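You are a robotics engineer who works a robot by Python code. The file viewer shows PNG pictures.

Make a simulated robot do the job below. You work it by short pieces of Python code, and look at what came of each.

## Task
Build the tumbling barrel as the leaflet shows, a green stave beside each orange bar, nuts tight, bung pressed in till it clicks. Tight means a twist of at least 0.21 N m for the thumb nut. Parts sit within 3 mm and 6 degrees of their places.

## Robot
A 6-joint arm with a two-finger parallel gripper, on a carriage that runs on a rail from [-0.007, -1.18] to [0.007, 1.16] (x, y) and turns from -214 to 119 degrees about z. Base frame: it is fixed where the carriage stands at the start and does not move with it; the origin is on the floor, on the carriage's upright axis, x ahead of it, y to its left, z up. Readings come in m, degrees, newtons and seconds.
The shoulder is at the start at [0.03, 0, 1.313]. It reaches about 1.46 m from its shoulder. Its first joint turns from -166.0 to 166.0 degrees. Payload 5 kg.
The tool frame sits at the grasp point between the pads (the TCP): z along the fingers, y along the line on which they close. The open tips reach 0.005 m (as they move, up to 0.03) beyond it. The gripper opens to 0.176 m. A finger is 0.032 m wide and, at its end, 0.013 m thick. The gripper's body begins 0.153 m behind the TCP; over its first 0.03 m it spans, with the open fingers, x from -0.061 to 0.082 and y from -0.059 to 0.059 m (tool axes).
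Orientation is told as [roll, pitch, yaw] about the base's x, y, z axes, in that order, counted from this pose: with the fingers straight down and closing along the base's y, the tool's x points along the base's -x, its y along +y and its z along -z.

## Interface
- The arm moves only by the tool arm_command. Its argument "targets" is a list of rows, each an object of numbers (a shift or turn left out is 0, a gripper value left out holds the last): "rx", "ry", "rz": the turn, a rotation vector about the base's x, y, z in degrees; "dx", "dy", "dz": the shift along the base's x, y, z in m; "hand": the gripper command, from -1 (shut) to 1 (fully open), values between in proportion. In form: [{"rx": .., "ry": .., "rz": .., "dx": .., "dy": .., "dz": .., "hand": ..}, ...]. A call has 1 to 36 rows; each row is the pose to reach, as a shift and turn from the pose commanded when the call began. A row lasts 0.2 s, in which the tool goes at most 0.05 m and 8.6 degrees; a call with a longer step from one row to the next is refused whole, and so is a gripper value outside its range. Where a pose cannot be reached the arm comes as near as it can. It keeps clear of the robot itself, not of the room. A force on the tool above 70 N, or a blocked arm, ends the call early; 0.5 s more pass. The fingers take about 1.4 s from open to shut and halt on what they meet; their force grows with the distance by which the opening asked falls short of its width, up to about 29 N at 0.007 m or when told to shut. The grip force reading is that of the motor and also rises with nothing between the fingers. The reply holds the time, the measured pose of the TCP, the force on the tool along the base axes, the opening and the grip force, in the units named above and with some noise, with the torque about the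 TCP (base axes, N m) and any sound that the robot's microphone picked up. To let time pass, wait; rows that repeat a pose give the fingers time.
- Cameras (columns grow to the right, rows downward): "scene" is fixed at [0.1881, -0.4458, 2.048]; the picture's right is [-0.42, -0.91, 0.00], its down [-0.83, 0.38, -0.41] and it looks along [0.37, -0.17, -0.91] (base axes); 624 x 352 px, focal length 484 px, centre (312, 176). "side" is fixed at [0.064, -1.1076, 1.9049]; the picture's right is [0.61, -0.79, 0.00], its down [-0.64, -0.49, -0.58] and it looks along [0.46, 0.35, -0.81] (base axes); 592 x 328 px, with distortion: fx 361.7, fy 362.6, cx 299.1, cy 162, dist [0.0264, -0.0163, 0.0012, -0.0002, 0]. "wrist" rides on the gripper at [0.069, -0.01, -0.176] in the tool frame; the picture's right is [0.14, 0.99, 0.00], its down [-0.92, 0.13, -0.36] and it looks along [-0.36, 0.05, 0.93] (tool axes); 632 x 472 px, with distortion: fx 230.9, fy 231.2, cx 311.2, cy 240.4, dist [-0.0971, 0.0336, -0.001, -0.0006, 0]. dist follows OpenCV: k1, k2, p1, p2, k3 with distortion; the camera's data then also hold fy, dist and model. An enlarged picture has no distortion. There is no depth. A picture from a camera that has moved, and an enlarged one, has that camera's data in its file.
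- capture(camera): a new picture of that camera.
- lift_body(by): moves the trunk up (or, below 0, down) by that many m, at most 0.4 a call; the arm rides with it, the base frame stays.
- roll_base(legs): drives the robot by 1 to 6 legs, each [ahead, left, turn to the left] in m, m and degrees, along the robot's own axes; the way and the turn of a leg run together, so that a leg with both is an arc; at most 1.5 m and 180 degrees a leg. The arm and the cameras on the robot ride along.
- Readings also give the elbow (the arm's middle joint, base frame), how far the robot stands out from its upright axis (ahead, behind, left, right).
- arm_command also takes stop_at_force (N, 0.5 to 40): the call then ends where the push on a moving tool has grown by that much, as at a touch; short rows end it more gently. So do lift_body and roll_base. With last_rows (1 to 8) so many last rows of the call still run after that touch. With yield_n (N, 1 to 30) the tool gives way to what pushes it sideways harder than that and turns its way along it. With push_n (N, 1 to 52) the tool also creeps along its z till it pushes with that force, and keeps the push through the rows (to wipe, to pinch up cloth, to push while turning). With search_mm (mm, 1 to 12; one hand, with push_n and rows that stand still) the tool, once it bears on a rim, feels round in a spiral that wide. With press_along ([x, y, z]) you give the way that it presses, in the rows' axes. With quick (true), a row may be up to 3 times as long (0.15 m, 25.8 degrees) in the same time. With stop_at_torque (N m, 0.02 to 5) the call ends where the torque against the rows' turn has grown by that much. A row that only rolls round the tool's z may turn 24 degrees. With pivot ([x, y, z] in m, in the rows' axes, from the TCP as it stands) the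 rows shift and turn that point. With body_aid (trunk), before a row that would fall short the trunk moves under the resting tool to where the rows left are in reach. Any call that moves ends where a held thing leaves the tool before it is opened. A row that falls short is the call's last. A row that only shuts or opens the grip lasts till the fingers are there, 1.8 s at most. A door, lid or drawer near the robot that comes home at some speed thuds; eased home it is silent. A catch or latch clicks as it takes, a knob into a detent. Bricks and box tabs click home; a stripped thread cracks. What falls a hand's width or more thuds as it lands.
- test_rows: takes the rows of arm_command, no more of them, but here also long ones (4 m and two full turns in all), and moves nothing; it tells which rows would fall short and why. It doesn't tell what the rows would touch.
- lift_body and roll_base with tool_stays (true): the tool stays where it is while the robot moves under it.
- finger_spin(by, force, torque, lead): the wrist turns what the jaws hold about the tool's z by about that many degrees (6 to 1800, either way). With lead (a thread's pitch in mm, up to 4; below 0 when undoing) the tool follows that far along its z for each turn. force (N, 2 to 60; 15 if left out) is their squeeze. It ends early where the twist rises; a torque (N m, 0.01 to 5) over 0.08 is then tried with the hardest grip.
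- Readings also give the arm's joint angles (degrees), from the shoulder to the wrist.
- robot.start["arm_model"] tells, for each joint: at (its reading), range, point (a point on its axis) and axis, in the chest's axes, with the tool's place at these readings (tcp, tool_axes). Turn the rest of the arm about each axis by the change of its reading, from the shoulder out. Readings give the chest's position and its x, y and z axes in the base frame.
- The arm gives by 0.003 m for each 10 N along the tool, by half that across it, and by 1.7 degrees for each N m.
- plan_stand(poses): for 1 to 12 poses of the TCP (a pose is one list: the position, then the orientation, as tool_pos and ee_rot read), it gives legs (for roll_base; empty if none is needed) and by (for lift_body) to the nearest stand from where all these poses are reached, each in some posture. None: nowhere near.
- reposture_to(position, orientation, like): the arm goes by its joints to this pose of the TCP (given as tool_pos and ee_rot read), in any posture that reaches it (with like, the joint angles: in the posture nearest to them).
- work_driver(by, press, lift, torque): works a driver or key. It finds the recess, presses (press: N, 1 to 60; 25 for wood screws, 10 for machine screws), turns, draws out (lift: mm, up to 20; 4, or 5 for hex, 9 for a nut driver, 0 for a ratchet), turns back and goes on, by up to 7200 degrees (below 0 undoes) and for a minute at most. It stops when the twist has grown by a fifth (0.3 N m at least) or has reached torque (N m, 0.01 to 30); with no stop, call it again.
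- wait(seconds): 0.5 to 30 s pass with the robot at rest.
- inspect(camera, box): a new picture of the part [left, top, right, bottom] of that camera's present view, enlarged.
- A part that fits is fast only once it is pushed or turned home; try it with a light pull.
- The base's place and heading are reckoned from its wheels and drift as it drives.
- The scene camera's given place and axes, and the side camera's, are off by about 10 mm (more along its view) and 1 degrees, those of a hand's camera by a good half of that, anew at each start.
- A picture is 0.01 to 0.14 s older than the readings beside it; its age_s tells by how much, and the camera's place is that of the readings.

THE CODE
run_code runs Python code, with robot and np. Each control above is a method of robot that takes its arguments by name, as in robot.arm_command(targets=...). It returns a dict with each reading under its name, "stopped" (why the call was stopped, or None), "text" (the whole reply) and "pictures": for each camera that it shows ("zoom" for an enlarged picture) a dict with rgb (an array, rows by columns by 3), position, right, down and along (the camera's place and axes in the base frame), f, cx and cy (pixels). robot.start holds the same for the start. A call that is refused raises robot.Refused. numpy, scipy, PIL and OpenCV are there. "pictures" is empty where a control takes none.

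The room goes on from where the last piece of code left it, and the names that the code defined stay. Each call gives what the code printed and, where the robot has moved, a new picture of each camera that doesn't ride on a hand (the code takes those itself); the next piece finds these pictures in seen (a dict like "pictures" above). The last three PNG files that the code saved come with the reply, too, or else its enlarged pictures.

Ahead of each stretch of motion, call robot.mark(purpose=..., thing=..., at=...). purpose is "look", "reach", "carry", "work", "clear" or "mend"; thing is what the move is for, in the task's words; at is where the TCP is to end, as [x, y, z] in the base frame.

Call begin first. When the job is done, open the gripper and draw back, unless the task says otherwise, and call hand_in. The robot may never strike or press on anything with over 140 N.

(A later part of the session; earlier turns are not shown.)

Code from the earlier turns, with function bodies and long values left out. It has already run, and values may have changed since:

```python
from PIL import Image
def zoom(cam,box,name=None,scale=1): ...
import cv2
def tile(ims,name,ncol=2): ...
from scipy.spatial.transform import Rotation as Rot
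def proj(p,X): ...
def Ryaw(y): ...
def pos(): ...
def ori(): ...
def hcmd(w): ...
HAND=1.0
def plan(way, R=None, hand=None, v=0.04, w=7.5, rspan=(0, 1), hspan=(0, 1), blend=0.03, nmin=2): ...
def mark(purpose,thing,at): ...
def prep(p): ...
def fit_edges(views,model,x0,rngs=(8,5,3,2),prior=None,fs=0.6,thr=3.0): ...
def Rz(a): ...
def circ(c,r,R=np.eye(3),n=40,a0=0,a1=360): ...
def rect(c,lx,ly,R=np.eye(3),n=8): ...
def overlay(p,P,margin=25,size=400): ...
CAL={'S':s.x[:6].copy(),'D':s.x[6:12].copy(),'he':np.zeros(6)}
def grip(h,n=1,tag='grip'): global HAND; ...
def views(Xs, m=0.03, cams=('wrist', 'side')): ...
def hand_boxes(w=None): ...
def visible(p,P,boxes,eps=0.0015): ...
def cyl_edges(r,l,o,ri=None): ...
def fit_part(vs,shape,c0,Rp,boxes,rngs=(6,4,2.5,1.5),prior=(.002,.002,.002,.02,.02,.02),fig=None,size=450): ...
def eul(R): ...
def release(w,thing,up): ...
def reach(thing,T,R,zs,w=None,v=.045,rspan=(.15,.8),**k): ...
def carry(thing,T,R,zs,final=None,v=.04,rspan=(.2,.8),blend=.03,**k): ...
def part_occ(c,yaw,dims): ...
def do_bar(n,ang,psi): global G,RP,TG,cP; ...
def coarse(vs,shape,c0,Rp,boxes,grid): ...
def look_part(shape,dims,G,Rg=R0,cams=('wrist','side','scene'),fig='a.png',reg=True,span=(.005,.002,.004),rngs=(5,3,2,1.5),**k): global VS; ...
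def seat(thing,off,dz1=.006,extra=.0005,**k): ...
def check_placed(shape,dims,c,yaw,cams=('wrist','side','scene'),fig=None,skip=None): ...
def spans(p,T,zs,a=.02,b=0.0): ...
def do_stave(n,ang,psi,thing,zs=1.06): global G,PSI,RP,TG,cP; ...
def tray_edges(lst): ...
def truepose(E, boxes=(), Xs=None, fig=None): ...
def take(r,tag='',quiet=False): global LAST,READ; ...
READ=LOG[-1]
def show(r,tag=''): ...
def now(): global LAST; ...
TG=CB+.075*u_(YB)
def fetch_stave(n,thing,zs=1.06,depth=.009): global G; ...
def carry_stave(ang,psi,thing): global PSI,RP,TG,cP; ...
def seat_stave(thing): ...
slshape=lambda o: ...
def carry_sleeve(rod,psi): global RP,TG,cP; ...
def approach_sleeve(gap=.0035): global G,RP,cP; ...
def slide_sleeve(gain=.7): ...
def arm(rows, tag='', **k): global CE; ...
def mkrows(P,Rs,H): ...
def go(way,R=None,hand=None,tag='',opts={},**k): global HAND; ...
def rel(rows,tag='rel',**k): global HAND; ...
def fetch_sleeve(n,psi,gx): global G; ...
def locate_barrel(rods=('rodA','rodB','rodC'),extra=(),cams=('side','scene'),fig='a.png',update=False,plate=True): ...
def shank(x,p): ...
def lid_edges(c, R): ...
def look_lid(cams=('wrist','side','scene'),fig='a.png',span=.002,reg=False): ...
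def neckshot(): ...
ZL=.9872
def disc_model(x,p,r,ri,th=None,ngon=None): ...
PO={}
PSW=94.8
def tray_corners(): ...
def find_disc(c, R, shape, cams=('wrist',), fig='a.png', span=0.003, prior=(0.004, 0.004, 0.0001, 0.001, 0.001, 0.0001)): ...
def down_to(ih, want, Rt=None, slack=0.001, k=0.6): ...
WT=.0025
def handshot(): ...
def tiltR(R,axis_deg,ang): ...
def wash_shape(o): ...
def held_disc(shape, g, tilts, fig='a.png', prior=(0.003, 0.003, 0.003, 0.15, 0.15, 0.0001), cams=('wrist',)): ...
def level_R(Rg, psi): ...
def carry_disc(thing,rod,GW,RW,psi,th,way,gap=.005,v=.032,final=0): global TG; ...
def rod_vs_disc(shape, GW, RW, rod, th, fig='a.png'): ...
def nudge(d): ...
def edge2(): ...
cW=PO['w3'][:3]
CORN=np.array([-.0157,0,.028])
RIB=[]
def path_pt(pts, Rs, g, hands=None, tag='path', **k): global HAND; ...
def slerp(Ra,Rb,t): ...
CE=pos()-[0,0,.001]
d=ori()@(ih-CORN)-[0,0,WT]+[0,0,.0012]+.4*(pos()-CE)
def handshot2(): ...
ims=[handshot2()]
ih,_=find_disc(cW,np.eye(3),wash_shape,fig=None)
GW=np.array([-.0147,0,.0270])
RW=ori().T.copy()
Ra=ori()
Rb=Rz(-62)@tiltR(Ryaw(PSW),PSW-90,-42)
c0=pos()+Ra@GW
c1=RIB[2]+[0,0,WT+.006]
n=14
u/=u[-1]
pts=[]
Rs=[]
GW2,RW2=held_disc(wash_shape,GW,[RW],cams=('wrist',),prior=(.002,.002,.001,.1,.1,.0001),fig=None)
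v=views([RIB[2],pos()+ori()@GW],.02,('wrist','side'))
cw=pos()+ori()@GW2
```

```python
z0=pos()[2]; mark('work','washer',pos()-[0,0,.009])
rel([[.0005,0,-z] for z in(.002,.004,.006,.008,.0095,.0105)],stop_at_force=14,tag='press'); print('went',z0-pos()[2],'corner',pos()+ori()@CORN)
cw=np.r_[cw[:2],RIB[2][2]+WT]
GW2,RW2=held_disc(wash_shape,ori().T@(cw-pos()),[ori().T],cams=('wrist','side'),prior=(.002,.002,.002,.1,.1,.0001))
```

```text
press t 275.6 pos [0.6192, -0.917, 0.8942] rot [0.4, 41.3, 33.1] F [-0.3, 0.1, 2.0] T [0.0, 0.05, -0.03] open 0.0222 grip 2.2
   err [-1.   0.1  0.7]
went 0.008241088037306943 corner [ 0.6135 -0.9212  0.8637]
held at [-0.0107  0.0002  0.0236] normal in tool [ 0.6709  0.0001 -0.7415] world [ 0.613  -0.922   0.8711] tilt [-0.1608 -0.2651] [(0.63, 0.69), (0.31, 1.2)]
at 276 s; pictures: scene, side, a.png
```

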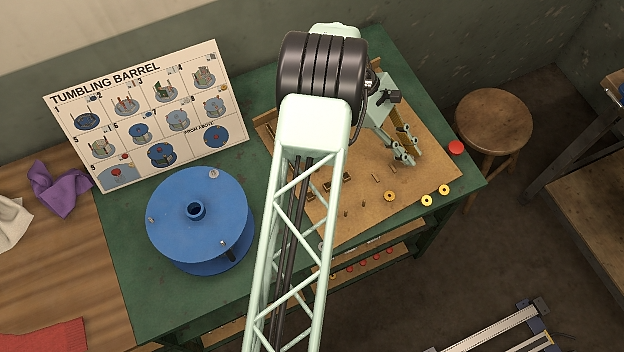

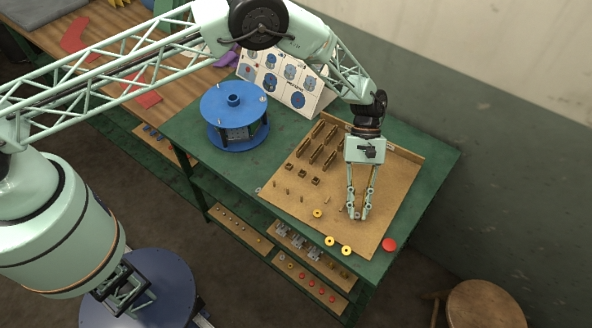

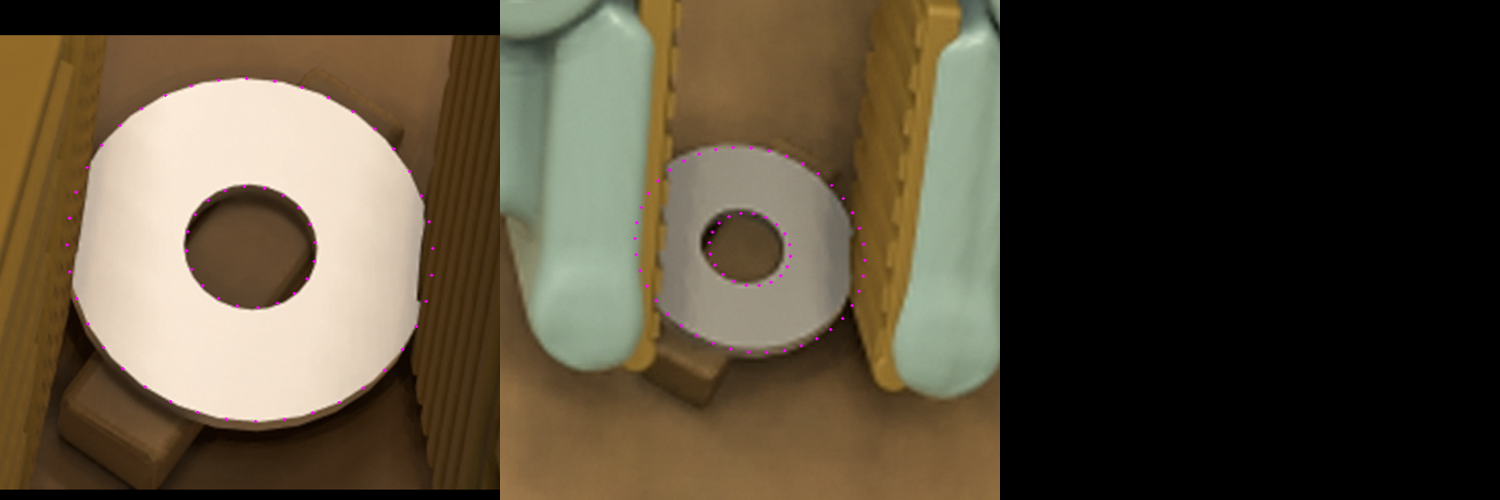

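```python
grip(hcmd(.0172)); now()
GW2,RW2=held_disc(wash_shape,GW2,[RW2],cams=('wrist','side'),prior=(.002,.002,.002,.1,.1,.0001))
```

```text
grip t 276.5 pos [0.6193, -0.9168, 0.8939] rot [0.4, 41.5, 33.2] F [0.5, 0.4, 0.0] T [0.01, -0.05, -0.02] open 0.0222 grip 16.2
   > mean force: [-0.17, -0.02, 1.35]
held at [-0.0109  0.0002  0.0233] normal in tool [ 0.6547 -0.0408 -0.7547] world [ 0.6133 -0.9215  0.8708] tilt [ 2.161  -1.5459] [(0.37, 0.69), (0.33, 1.25)]
at 277 s; pictures: scene, side, a.png
```

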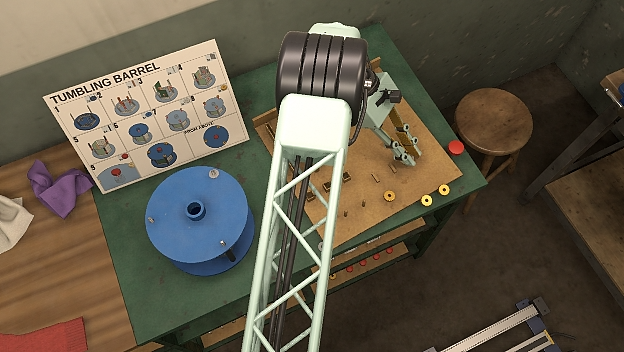

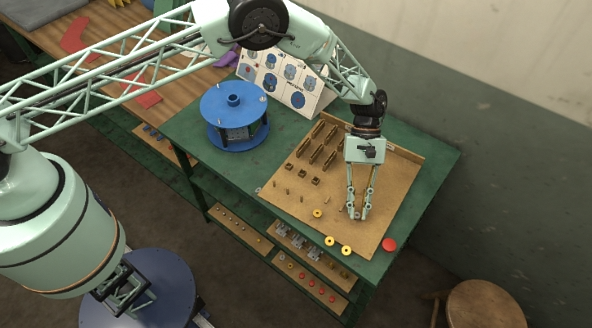

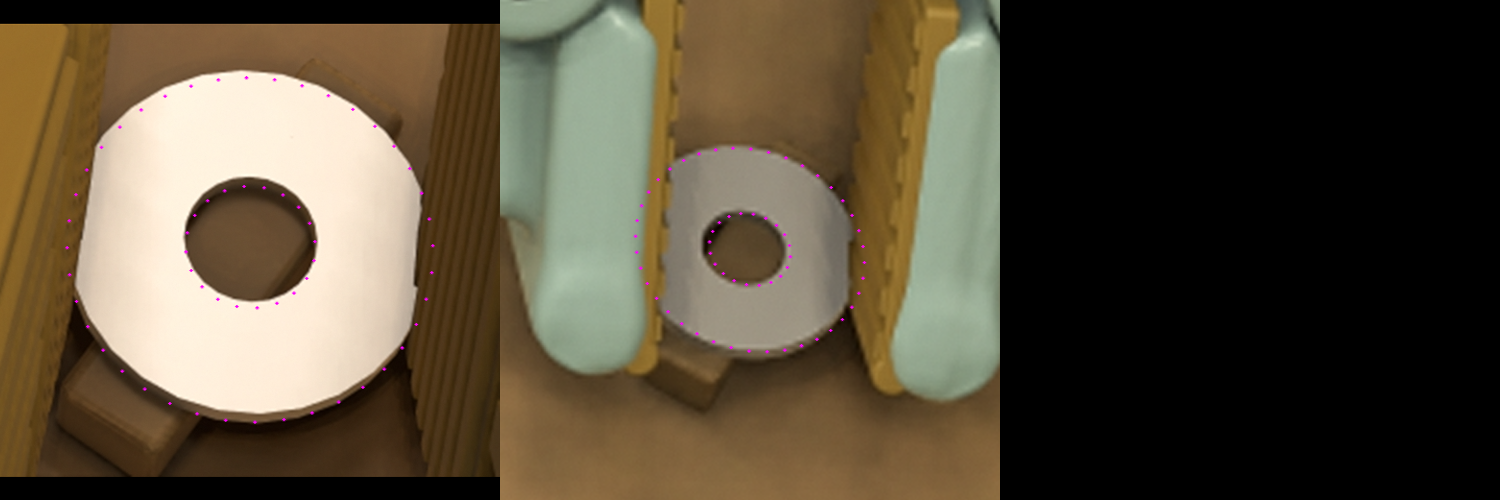

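```python
import inspect as _i
CAP=25
def coarse(vs,shape,c0,Rp,boxes,grid):
    D=[]
    for p in vs:
        P,T=shape((np.array(p['position'])-c0)@Rp); ok=visible(p,c0+P@Rp.T,boxes); P=c0+P[ok]@Rp.T; T=T[ok]@Rp.T
        if len(P)<4: continue
        g=cv2.GaussianBlur(prep(p),(0,0),max(1,p['f']/np.linalg.norm(p['position']-c0)*.0002))
        uv=proj(p,P); t=proj(p,P+T*1e-4)-uv; t/=np.linalg.norm(t,axis=1)[:,None]; n=np.stack([-t[:,1],t[:,0]],1)
        k=max(1.5,p['f']/np.linalg.norm(p['position']-c0)*.00035); D.append((p,P,n*k,g))
    sc=[]
    for d in grid:
        s_=0
        for p,P,n,g in D:
            uv=proj(p,P+d)-.5; a=(uv+n).astype(np.float32); b=(uv-n).astype(np.float32)
            e=np.linalg.norm(cv2.remap(g,a[None,:,0],a[None,:,1],1,borderMode=1)-cv2.remap(g,b[None,:,0],b[None,:,1],1,borderMode=1),axis=2)
            s_+=np.minimum(e,CAP).mean()
        sc.append(s_)
    return c0+grid[int(np.argmax(sc))]
CAP=120
GW=np.array([-.0107,.0002,.0236]); RW=ori().T.copy(); Rt=ori().copy()
def carry_disc(thing,rod,GW,Rt,th,way,gap=.005,v=.036,final=0,rspan=(.1,.8)):
    global TG
    TG=CAL[rod].copy(); T=TG+[0,0,th+gap]-Rt@GW
    mark('carry',thing,T-[0,0,gap+final]); p=pos(); zs=T[2]+.028
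    go([np.r_[p[:2],p[2]+.04]]+[np.r_[w,zs] for w in way]+[np.r_[T[:2],zs],T],Rt,rspan=rspan,v=v,blend=.025); print('at',pos(),'want',T)
carry_disc('washer','rodC',GW,Rt,WT,[[.585,-.62]],final=.015,gap=.006)
print(READ['joint angles'])
if READ['opening']>.021: foot,RP=rod_vs_disc(wash_shape,GW,RW,'rodC',WT)
```

```text
go(21) t 281.2 pos [0.5696, -0.3793, 1.0396] rot [0.4, 41.5, 33.2] F [-0.6, -1.1, 0.3] T [-0.01, -0.04, -0.03] open 0.0222 grip 16.4
   err [-0.6  0.4 -1.4]
at [ 0.5703 -0.3792  1.0391] want [ 0.5709 -0.3796  1.0406]
[-1.2, 48.4, 0.0, 110.3, -23.5, 60.5, -13.1]
Traceback (most recent call last):
  File "code95", line 30, in <module>
    if READ['opening']>.021: foot,RP=rod_vs_disc(wash_shape,GW,RW,'rodC',WT)
                                     ~~~~~~~~~~~^^^^^^^^^^^^^^^^^^^^^^^^^^^^
  File "code78", line 18, in rod_vs_disc
    cam,_=register(big,E,B+[hb],rngs=(5,3,2,1.5),sp=.001,sr=.002); vs[0].update({k_:cam[k_] for k_ in('position','right','down','along')})
          ~~~~~~~~^^^^^^^^^^^^^^^^^^^^^^^^^^^^^^^^^^^^^^^^^^^^^^^
  File "code26", line 24, in register
    uv,n,ok,st=find_edges(adj(p,e),P,T,rng*k,3.0)
               ~~~~~~~~~~^^^^^^^^^^^^^^^^^^^^^^^^
  File "code15", line 12, in find_edges
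    acc=acc+cv2.remap(g,Q[...,0].astype(np.float32),Q[...,1].astype(np.float32),cv2.INTER_LINEAR,borderMode=cv2.BORDER_REPLICATE)/3
            ~~~~~~~~~^^^^^^^^^^^^^^^^^^^^^^^^^^^^^^^^^^^^^^^^^^^^^^^^^^^^^^^^^^^^^^^^^^^^^^^^^^^^^^^^^^^^^^^^^^^^^^^^^^^^^^^^^^^^
cv2.error: OpenCV(4.12.0) /io/opencv/modules/imgproc/src/imgwarp.cpp:1703: error: (-215:Assertion failed) !_map1.empty() in function 'remap'
at 281 s; pictures: scene, side, 920_zoom.png, 921_zoom.png, 923_zoom.png
```

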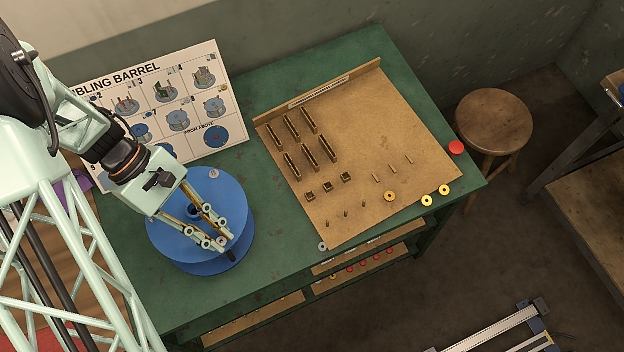

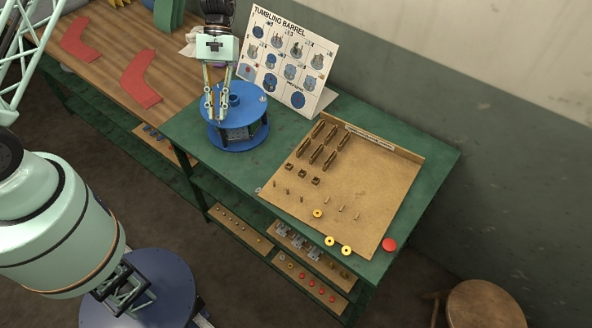

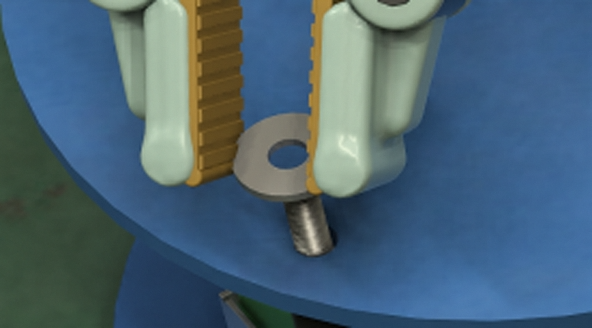

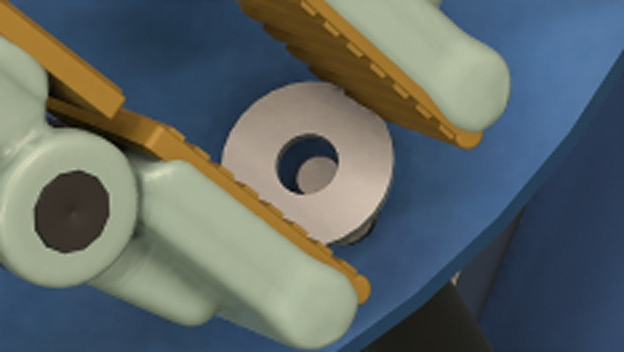

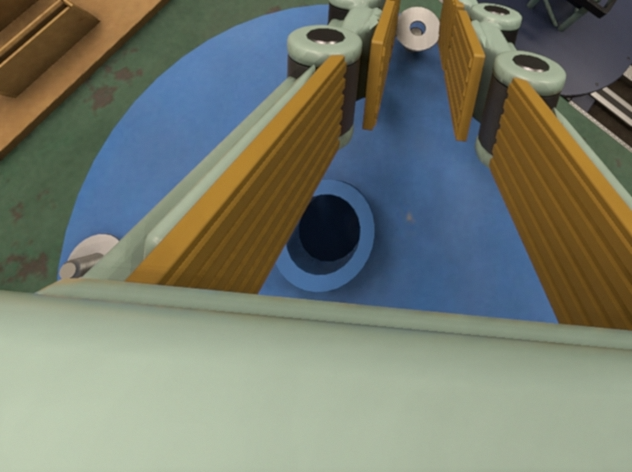

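```python
def rod_now(n,cams=('side','scene')):
    v=views([CAL[n]],.012,cams); m=lambda x,p: circ(np.r_[x,CAL[n][2]],.003,n=30)
    x,q=fit_edges(v,m,CAL[n][:2],rngs=(2.5,1.5),prior=[.002,.002]); print(n,((x-CAL[n][:2])*1e3).round(2),q); return x
for n in('rodA','rodB'): rod_now(n)
def disc_fixed(shape,GW,RW,rod,th,cams=('side','scene'),fig='a.png',yawfree=False):
    now(); c0=pos()+ori()@GW; Rp=ori()@RW; vs=views([c0,CAL[rod]],.02,cams); B=hand_boxes(READ['opening']+.002)
    ax=np.arange(-.0025,.0026,.0005); grid=np.array([[a,b,c] for a in ax for b in ax for c in np.arange(-.002,.0021,.0005)])
    c1=coarse(vs,shape,c0,Rp,B,grid)
    c,R,q=fit_part(vs,shape,c1,Rp,B,rngs=(2.5,2,1.5),prior=(.002,.002,.002,.03,.03,.05 if yawfree else .0001))
    tile([overlay(p,np.vstack([c+shape((np.array(p['position'])-c)@R)[0]@R.T,circ(CAL[rod],.003,n=12)[0]]),margin=30,size=500) for p in vs],fig,3)
    foot=c-R[:,2]*th; print('disc top',c,'pred',c0,'tilt',np.degrees(R[:2,2]),q,'foot off',foot-CAL[rod]); return foot,R
foot,RP=disc_fixed(wash_shape,GW,RW,'rodC',WT); print('cmd-meas',CE-pos())
```

```text
rodA [-0.14  0.09] [(0.93, 0.36), (1.0, 0.2)]
rodB [-0.07 -0.01] [(0.93, 0.29), (0.87, 0.28)]
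disc top [ 0.5639 -0.3834  1.0146] pred [ 0.5637 -0.3832  1.0144] tilt [ 0.0891 -0.0123] [(0.98, 0.21), (0.91, 0.31)] foot off [-0.0003  0.0003  0.0048]
cmd-meas [ 0.0004 -0.0003  0.0009]
at 281 s; pictures: a.png
```

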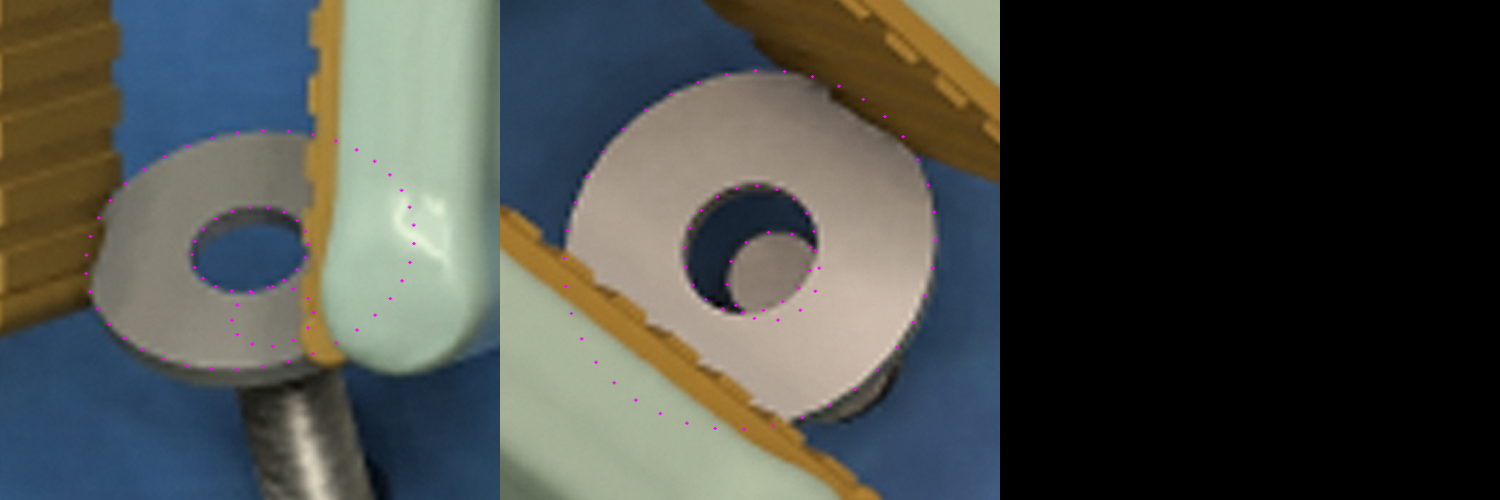

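```python
tot=foot[2]-ZL-.0058; z0=pos()[2]; mark('carry','washer',pos()-[0,0,tot])
zs=[.002,.0035,.005,.0065,.008,.011,.014,tot-.002,tot]
rel([[0,0,-z] for z in zs],stop_at_force=3.5,tag='lower'); print('went',z0-pos()[2],'of',tot)
foot,RP=disc_fixed(wash_shape,GW,RW,'rodC',WT)
```

```text
lower t 283.4 pos [0.5702, -0.3808, 1.0211] rot [0.4, 41.5, 33.2] F [-0.1, -0.2, -0.6] T [0.0, 0.01, 0.0] open 0.022 grip 16.0
   err [ 0.1 -1.1 -0.3]
went 0.018466016674210772 of 0.01910005151771324
disc top [ 0.5647 -0.3838  0.9976] pred [ 0.5642 -0.3846  0.9959] tilt [-2.5045 -1.1074] [(0.8, 0.24), (0.71, 0.37)] foot off [ 0.0006 -0.0001 -0.0123]
at 283 s; pictures: scene, side, a.png
```

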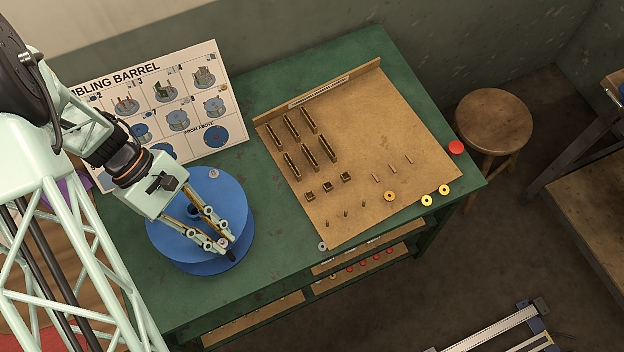

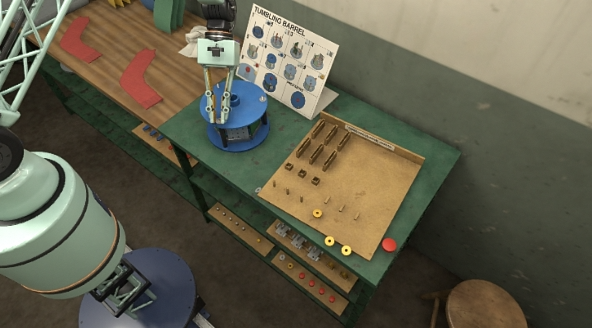

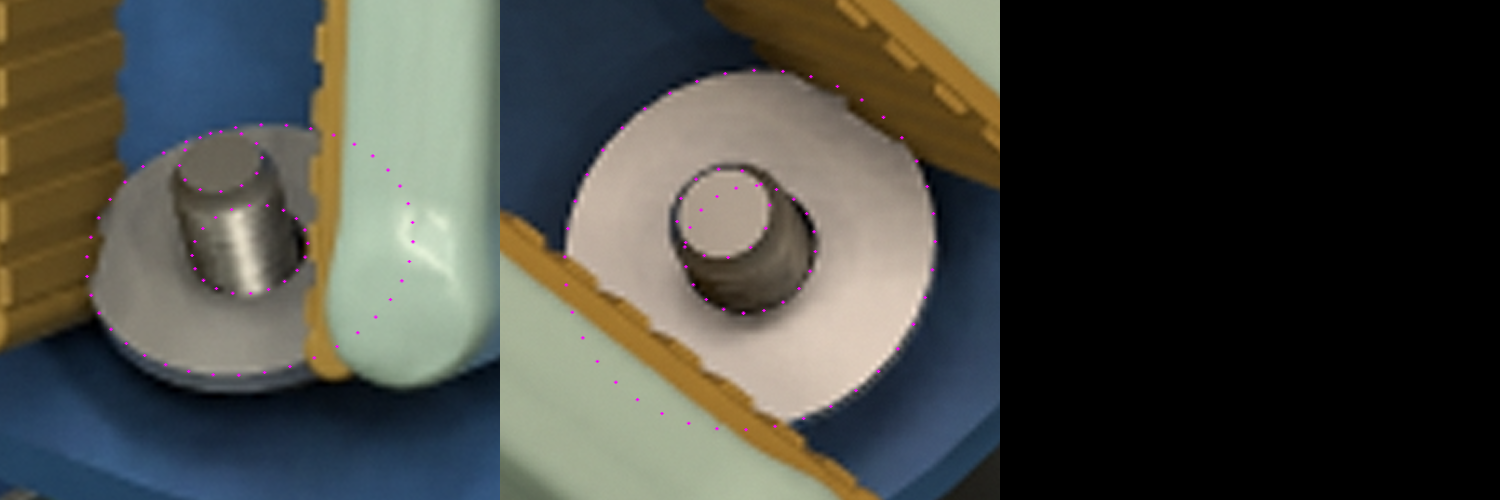

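```python
import inspect as _i
print(pos(), ori(), now(), HAND, CE)
```

```text
[ 0.5708 -0.3806  1.0207] [[-0.6244 -0.5427 -0.5618]
 [-0.4058  0.8399 -0.3604]
 [ 0.6674  0.003  -0.7447]] (array([ 0.5708, -0.3806,  1.0207]), array([ 0.2288, 41.8704, 33.0206])) -0.8045454545454546 [ 0.5707 -0.3799  1.0208]
at 283 s; pictures: none, as the robot has not moved
```

```python
mark('clear','washer',pos()+[0,0,.06]); grip(hcmd(.034),tag='open'); now(); CE=pos().copy()
vs=views([CAL['rodC']-[0,0,.012]],.025,('wrist','side','scene'))
tile([Image.fromarray(p['rgb']).resize((500,int(500*p['rgb'].shape[0]/p['rgb'].shape[1]))) for p in vs],'a.png',3)
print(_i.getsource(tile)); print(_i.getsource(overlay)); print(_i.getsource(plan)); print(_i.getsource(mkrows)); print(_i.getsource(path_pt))
```

```text
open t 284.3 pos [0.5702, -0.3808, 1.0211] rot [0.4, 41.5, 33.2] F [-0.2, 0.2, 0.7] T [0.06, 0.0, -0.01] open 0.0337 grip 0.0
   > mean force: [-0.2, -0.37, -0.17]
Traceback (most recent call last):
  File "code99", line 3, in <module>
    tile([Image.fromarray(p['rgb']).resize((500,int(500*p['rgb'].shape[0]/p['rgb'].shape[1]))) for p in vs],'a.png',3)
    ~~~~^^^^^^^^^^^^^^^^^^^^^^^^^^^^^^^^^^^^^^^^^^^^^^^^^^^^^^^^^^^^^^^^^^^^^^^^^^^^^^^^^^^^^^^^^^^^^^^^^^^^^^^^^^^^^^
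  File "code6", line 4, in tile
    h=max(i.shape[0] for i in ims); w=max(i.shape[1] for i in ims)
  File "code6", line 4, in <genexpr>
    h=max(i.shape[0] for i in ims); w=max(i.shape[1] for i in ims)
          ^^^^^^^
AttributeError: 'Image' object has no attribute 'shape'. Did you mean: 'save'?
at 284 s; pictures: scene, side, 942_zoom.png, 943_zoom.png, 944_zoom.png
```

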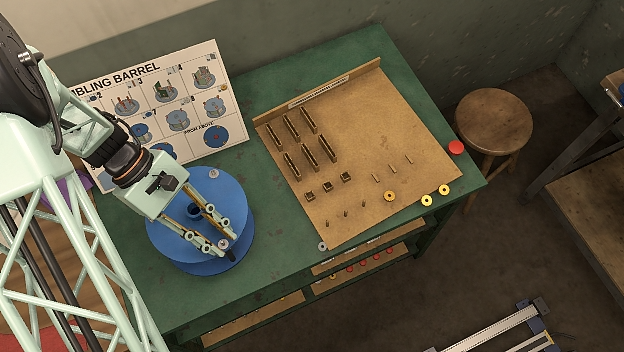

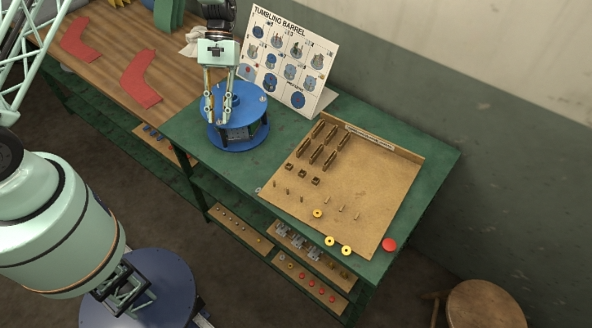

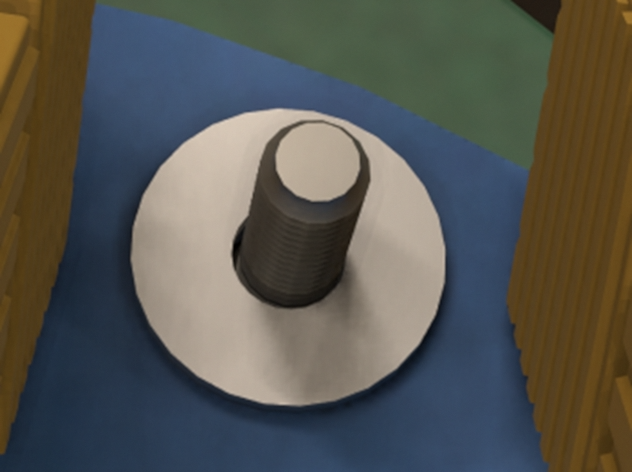

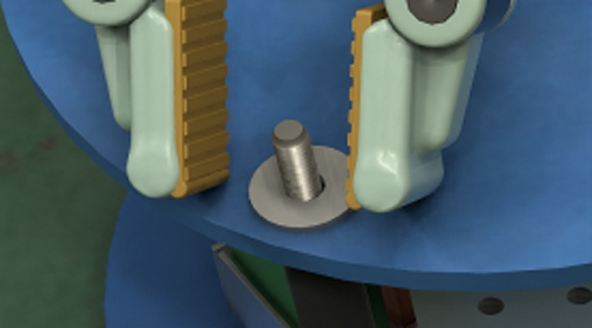

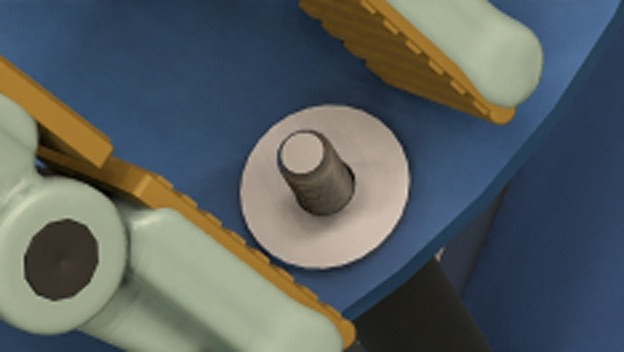

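```python
print(PO['w1'])
Rw1=Rot.from_rotvec([PO['w1'][3],PO['w1'][4],0]).as_matrix(); print(Rw1[:,2])
Rt=Ryaw(-85.2); WANT=np.array([-.0088,0,.023]); T=np.array(PO['w1'][:3])-Rt@WANT; print(T)
p=pos()
way=[p+[0,0,.05],np.r_[T[:2]+[.01,.05],1.06],T+[0,0,.08],T+[0,0,.028]]
rows=plan(way,Rt,hcmd(.036),v=.045,rspan=(.15,.8),blend=.03); print(len(rows)); print(robot.test_rows(targets=rows)['text'])
```

```text
[ 0.4967 -0.6016  0.8571 -0.5266 -0.0426  0.012   0.0041]
[-0.0407  0.5025  0.8636]
[ 0.496  -0.5929  0.8801]
29
every row is in reach
at 284 s; pictures: scene, side
```

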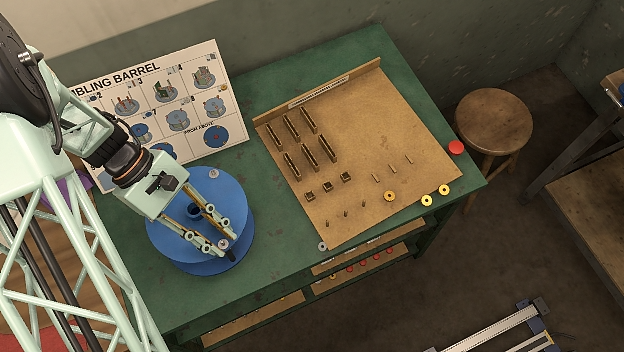

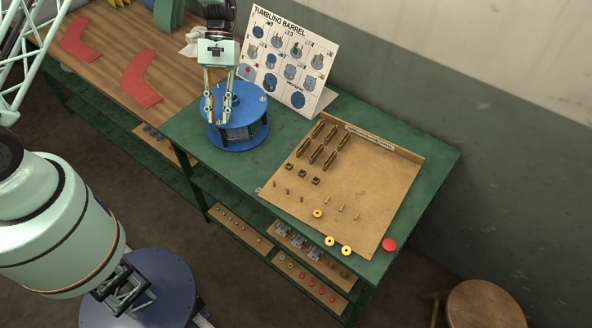

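```python
mark('reach','washer',T)
go(way,Rt,hcmd(.036),v=.045,rspan=(.15,.85),blend=.03)
ih,RR=find_disc(np.array(PO['w1'][:3]),Rw1,wash_shape,prior=(.004,.004,.002,.05,.05,.0001))
print(np.degrees(Rot.from_matrix(RR).as_rotvec()))
handshot()
```

```text
go(27) t 290.0 pos [0.4967, -0.5927, 0.9089] rot [0.3, -0.2, -85.4] F [-0.5, -0.5, -0.5] T [0.04, -0.04, 0.01] open 0.0357 grip 0.0
   err [ 0.9 -0.2  0.1]
seen at [ 0.4974 -0.6031  0.8568] map [ 0.4967 -0.6016  0.8571] in tool [-0.0099 -0.0006  0.0507] [(0.8, 0.43)]
[-27.5039  -2.8204  -0.1603]
at 290 s; pictures: scene, side, a.png
```

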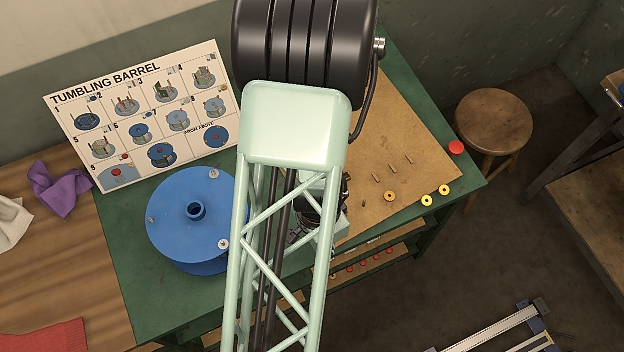

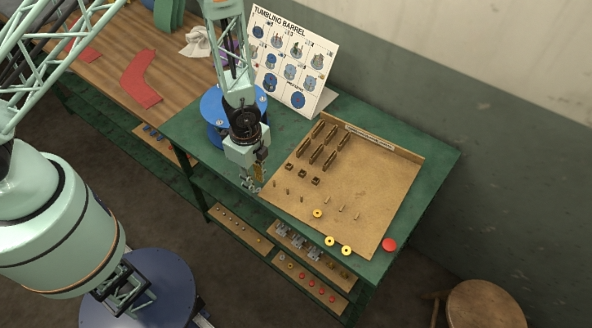

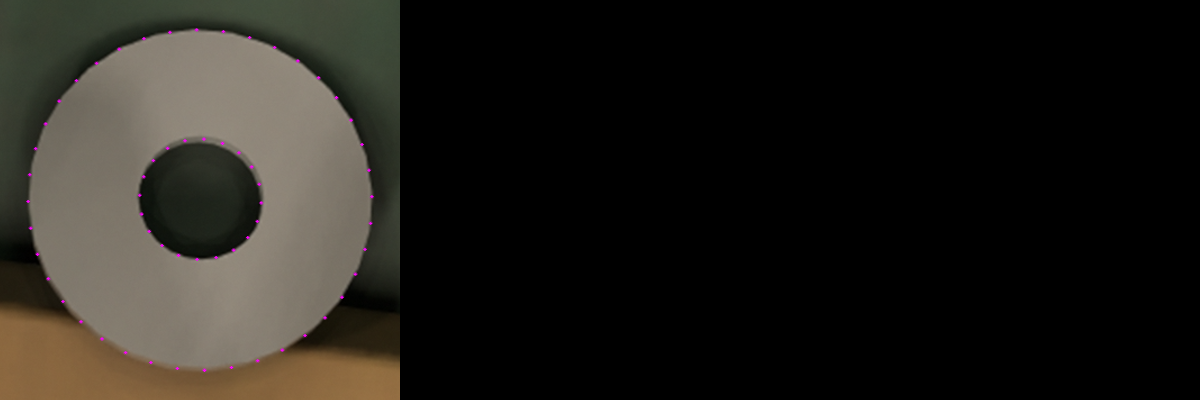

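```python
d=np.array([0.0003,-.0004,.8806-pos()[2]])
rel([d*[.7,.7,.3],d*[1,1,.65],d*[1,1,.9],d],tag='down')
ih,RR=find_disc(np.array(PO['w1'][:3]),Rw1,wash_shape,prior=(.004,.004,.002,.05,.05,.0001))
vs=views([PO['w1'][:3]],.03,('wrist','side')); tile([p['rgb'] for p in vs],'b.png',2)
```

```text
down t 291.2 pos [0.4966, -0.5921, 0.8795] rot [0.3, -0.3, -85.3] F [0.3, 0.2, -0.6] T [0.03, 0.0, 0.02] open 0.0357 grip 0.0
   err [-0.1  1.6 -1.1]
seen at [ 0.4969 -0.6012  0.8562] map [ 0.4967 -0.6016  0.8571] in tool [-0.0099 -0.0004  0.0232] [(0.88, 0.36)]
at 291 s; pictures: scene, side, a.png, b.png
```

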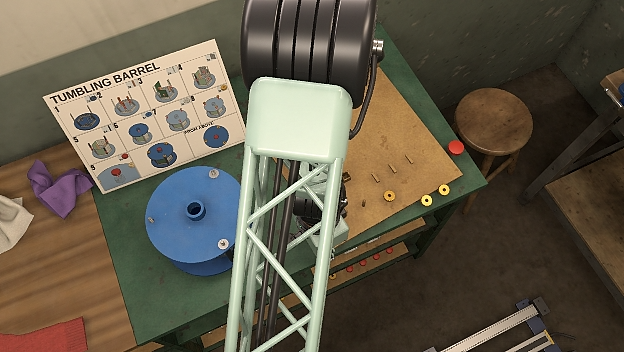

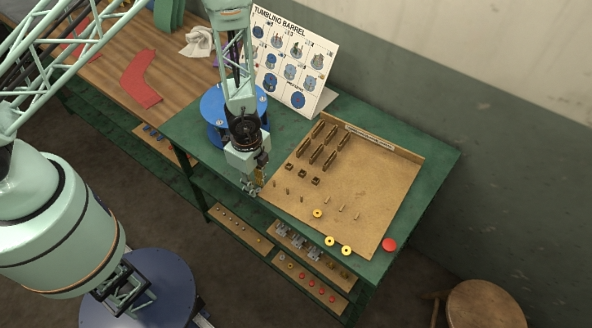

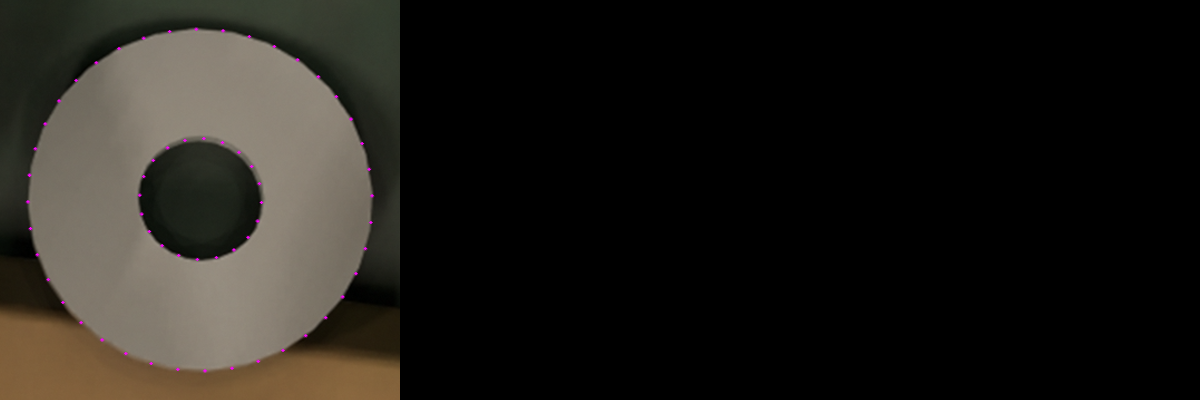

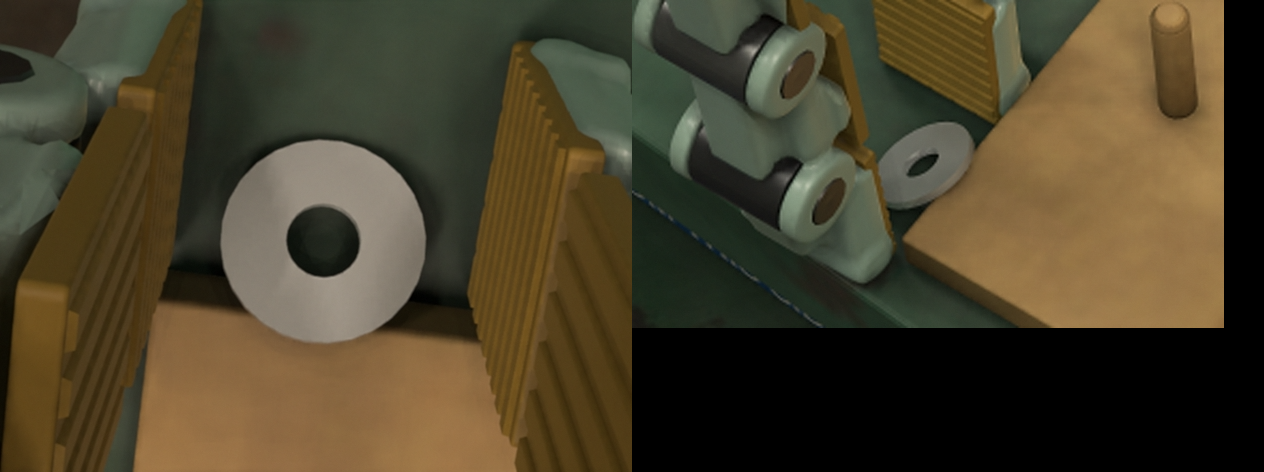

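```python
mark('reach','washer',pos()); grip(hcmd(.0172))
if READ['opening']>.019:
    mark('carry','washer',pos()+[0,0,.025])
    rel([[0,.0003,.002],[0,.0008,.006],[0,.001,.011],[0,.001,.017],[0,.001,.025]],tag='lift')
Rg=ori().T@Rw1
GW,RW=held_disc(wash_shape,np.array([-.0099,0,.0232]),[Rg],cams=('wrist','side'))
```

```text
grip t 292.1 pos [0.4966, -0.5921, 0.8796] rot [0.3, -0.3, -85.3] F [-0.6, -0.1, -0.3] T [-0.01, -0.03, 0.0] open 0.0221 grip 17.2
   > mean force: [0.11, 0.2, 0.01]
lift t 293.6 pos [0.4976, -0.5917, 0.9036] rot [0.4, -0.2, -85.3] F [0.2, 0.3, 0.1] T [-0.02, 0.04, 0.0] open 0.0221 grip 16.7
   err [ 0.6 -0.2 -1.5]
held at [-0.0098  0.0001  0.0226] normal in tool [ 0.4866  0.001  -0.8736] world [ 0.4976 -0.6019  0.8812] tilt [-2.2468 27.6607] [(0.7, 0.44), (0.57, 0.33)]
at 294 s; pictures: scene, side, a.png
```

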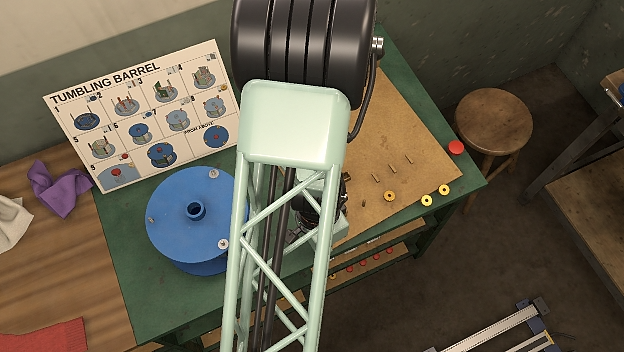

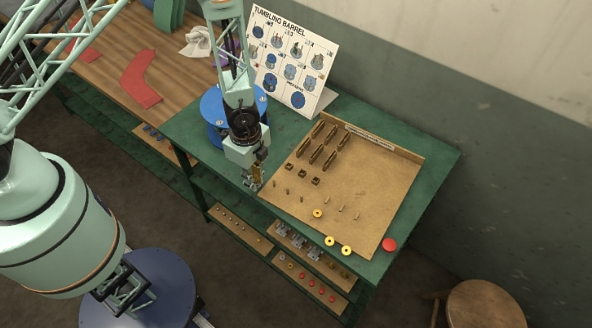

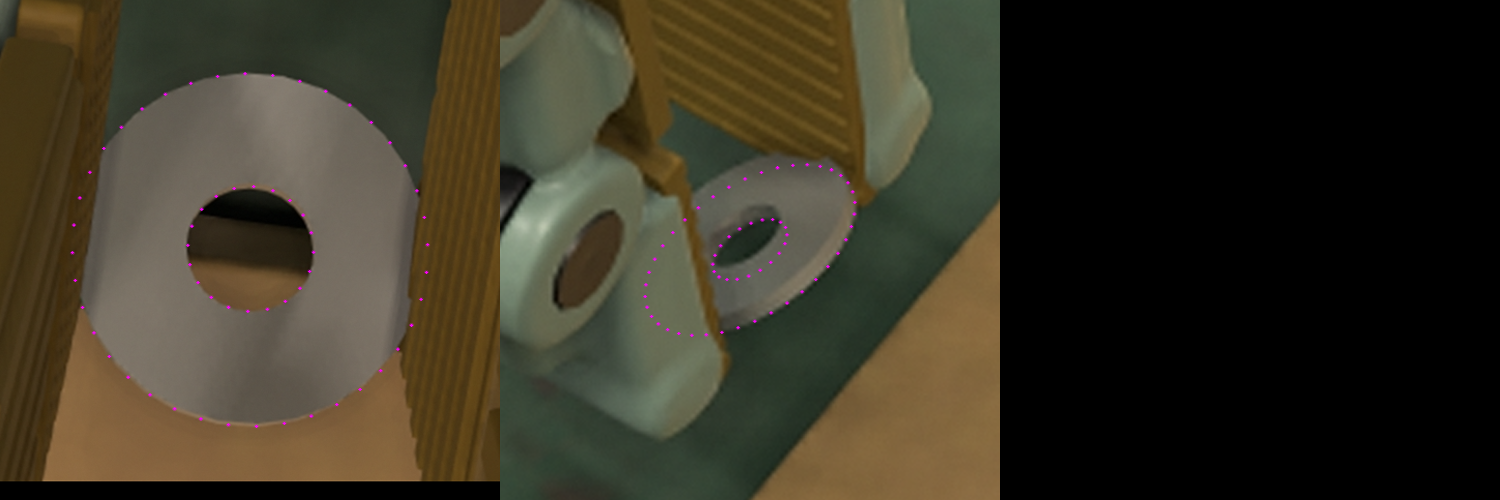

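```python
Rt=level_R(RW,36); print(eul(Rt) if 'eul' in globals() else '')
TG=CAL['rodA'].copy(); T=TG+[0,0,WT+.005]-Rt@GW; p=pos(); zs=T[2]+.028
rows=plan([np.r_[p[:2],p[2]+.04],np.r_[.53,-.53,zs],np.r_[T[:2],zs],T],Rt,rspan=(.1,.8),v=.036,blend=.025); t=robot.test_rows(targets=rows)['text']; print(len(rows),t)
if 'every row' in t:
    carry_disc('washer','rodA',GW,Rt,WT,[(.53,-.53)],gap=.005,final=.012)
    GW2,RW2=held_disc(wash_shape,GW,[RW],fig='b.png')
    foot,Rf=disc_fixed(wash_shape,GW2,RW2,'rodA',WT)
```

```text
[ 179.936   -29.1164 -143.9834]
27 every row is in reach
go(27) t 299.2 pos [0.6909, -0.251, 1.0398] rot [0.4, 28.7, 36.4] F [-0.9, -0.4, 0.3] T [-0.04, -0.02, 0.02] open 0.0221 grip 16.7
   err [-0.3  1.8  0.6]
at [ 0.6903 -0.2505  1.0399] want [ 0.6906 -0.2523  1.0393]
held at [-0.0099  0.0001  0.0232] normal in tool [ 0.5098 -0.0137 -0.8602] world [ 0.6873 -0.2514  1.015 ] tilt [-0.6325 -1.7749] [(0.6, 0.67)]
disc top [ 0.6885 -0.253   1.0143] pred [ 0.688  -0.2519  1.0148] tilt [ 0.0006 -0.9117] [(1.0, 0.17), (0.93, 0.25)] foot off [0.     0.0007 0.0045]
at 299 s; pictures: scene, side, b.png, a.png
```

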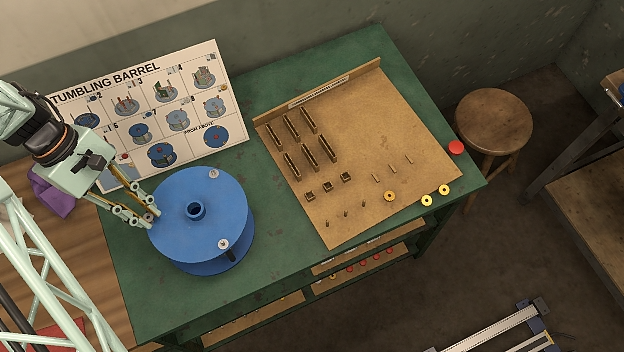

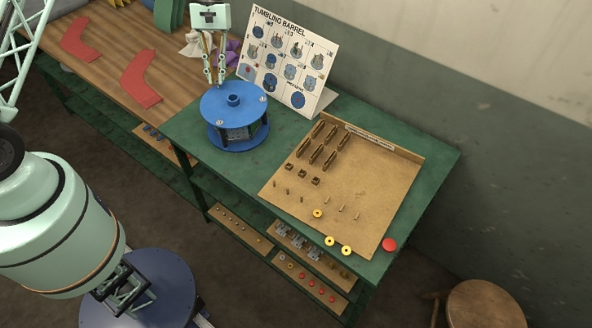

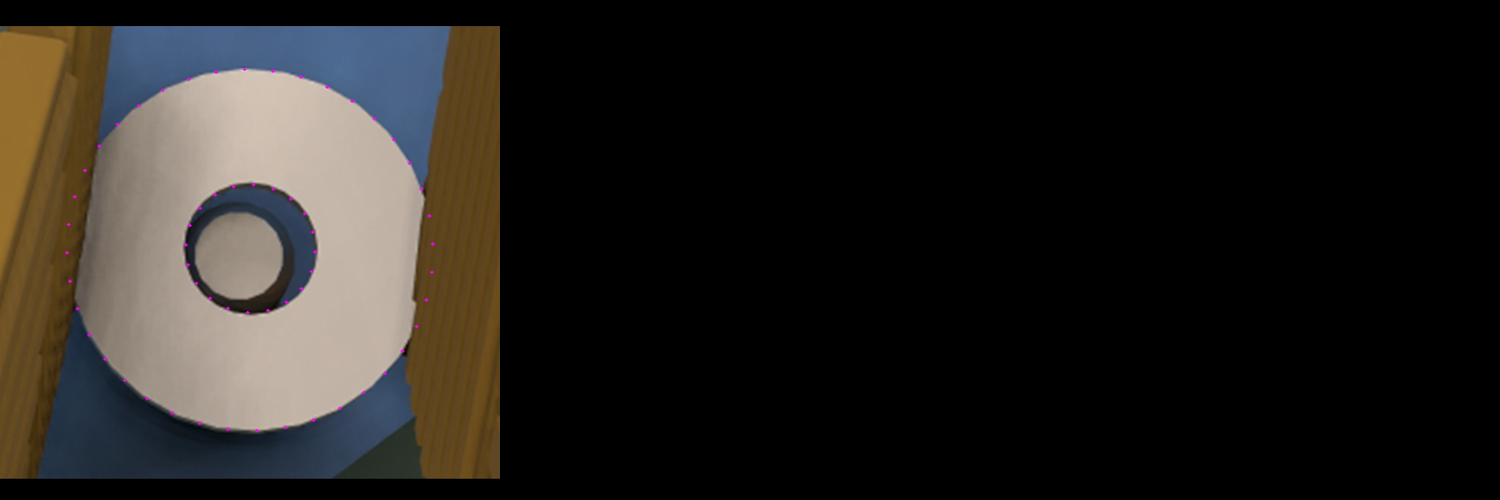

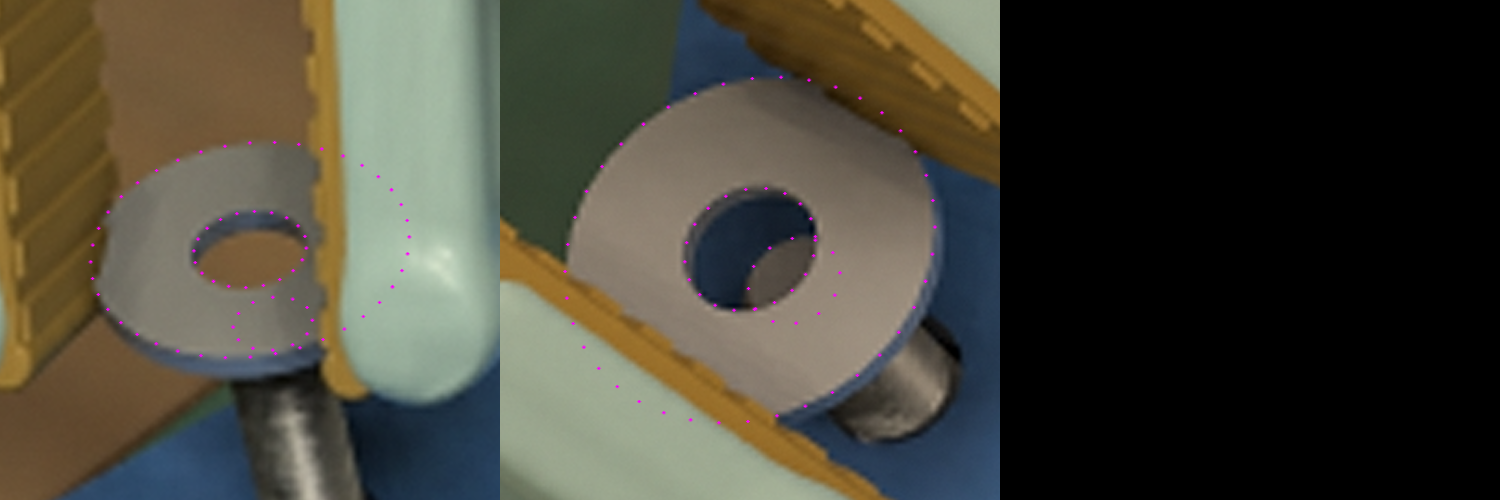

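```python
r=rel([[0,-.0002,-.003],[0,-.0003,-.006],[0,-.0003,-.009],[0,-.0003,-.012],[0,-.0003,-.0155]],tag='on rod',stop_at_force=2.5)
vs=views([CAL['rodA']-[0,0,.008]],.022,('wrist','side','scene')); tile([p['rgb'] for p in vs],'b.png',3)
```

```text
on rod t 300.8 pos [0.6896, -0.2521, 1.029] rot [0.4, 28.6, 36.4] F [-0.1, -1.1, 0.7] T [0.01, 0.0, -0.03] open 0.0221 grip 17.0
   > stopped in row 5: the force on the tool changed by as much as was asked; the commanded pose now lies on the row's line, as far along as the tool got
at 301 s; pictures: scene, side, b.png
```

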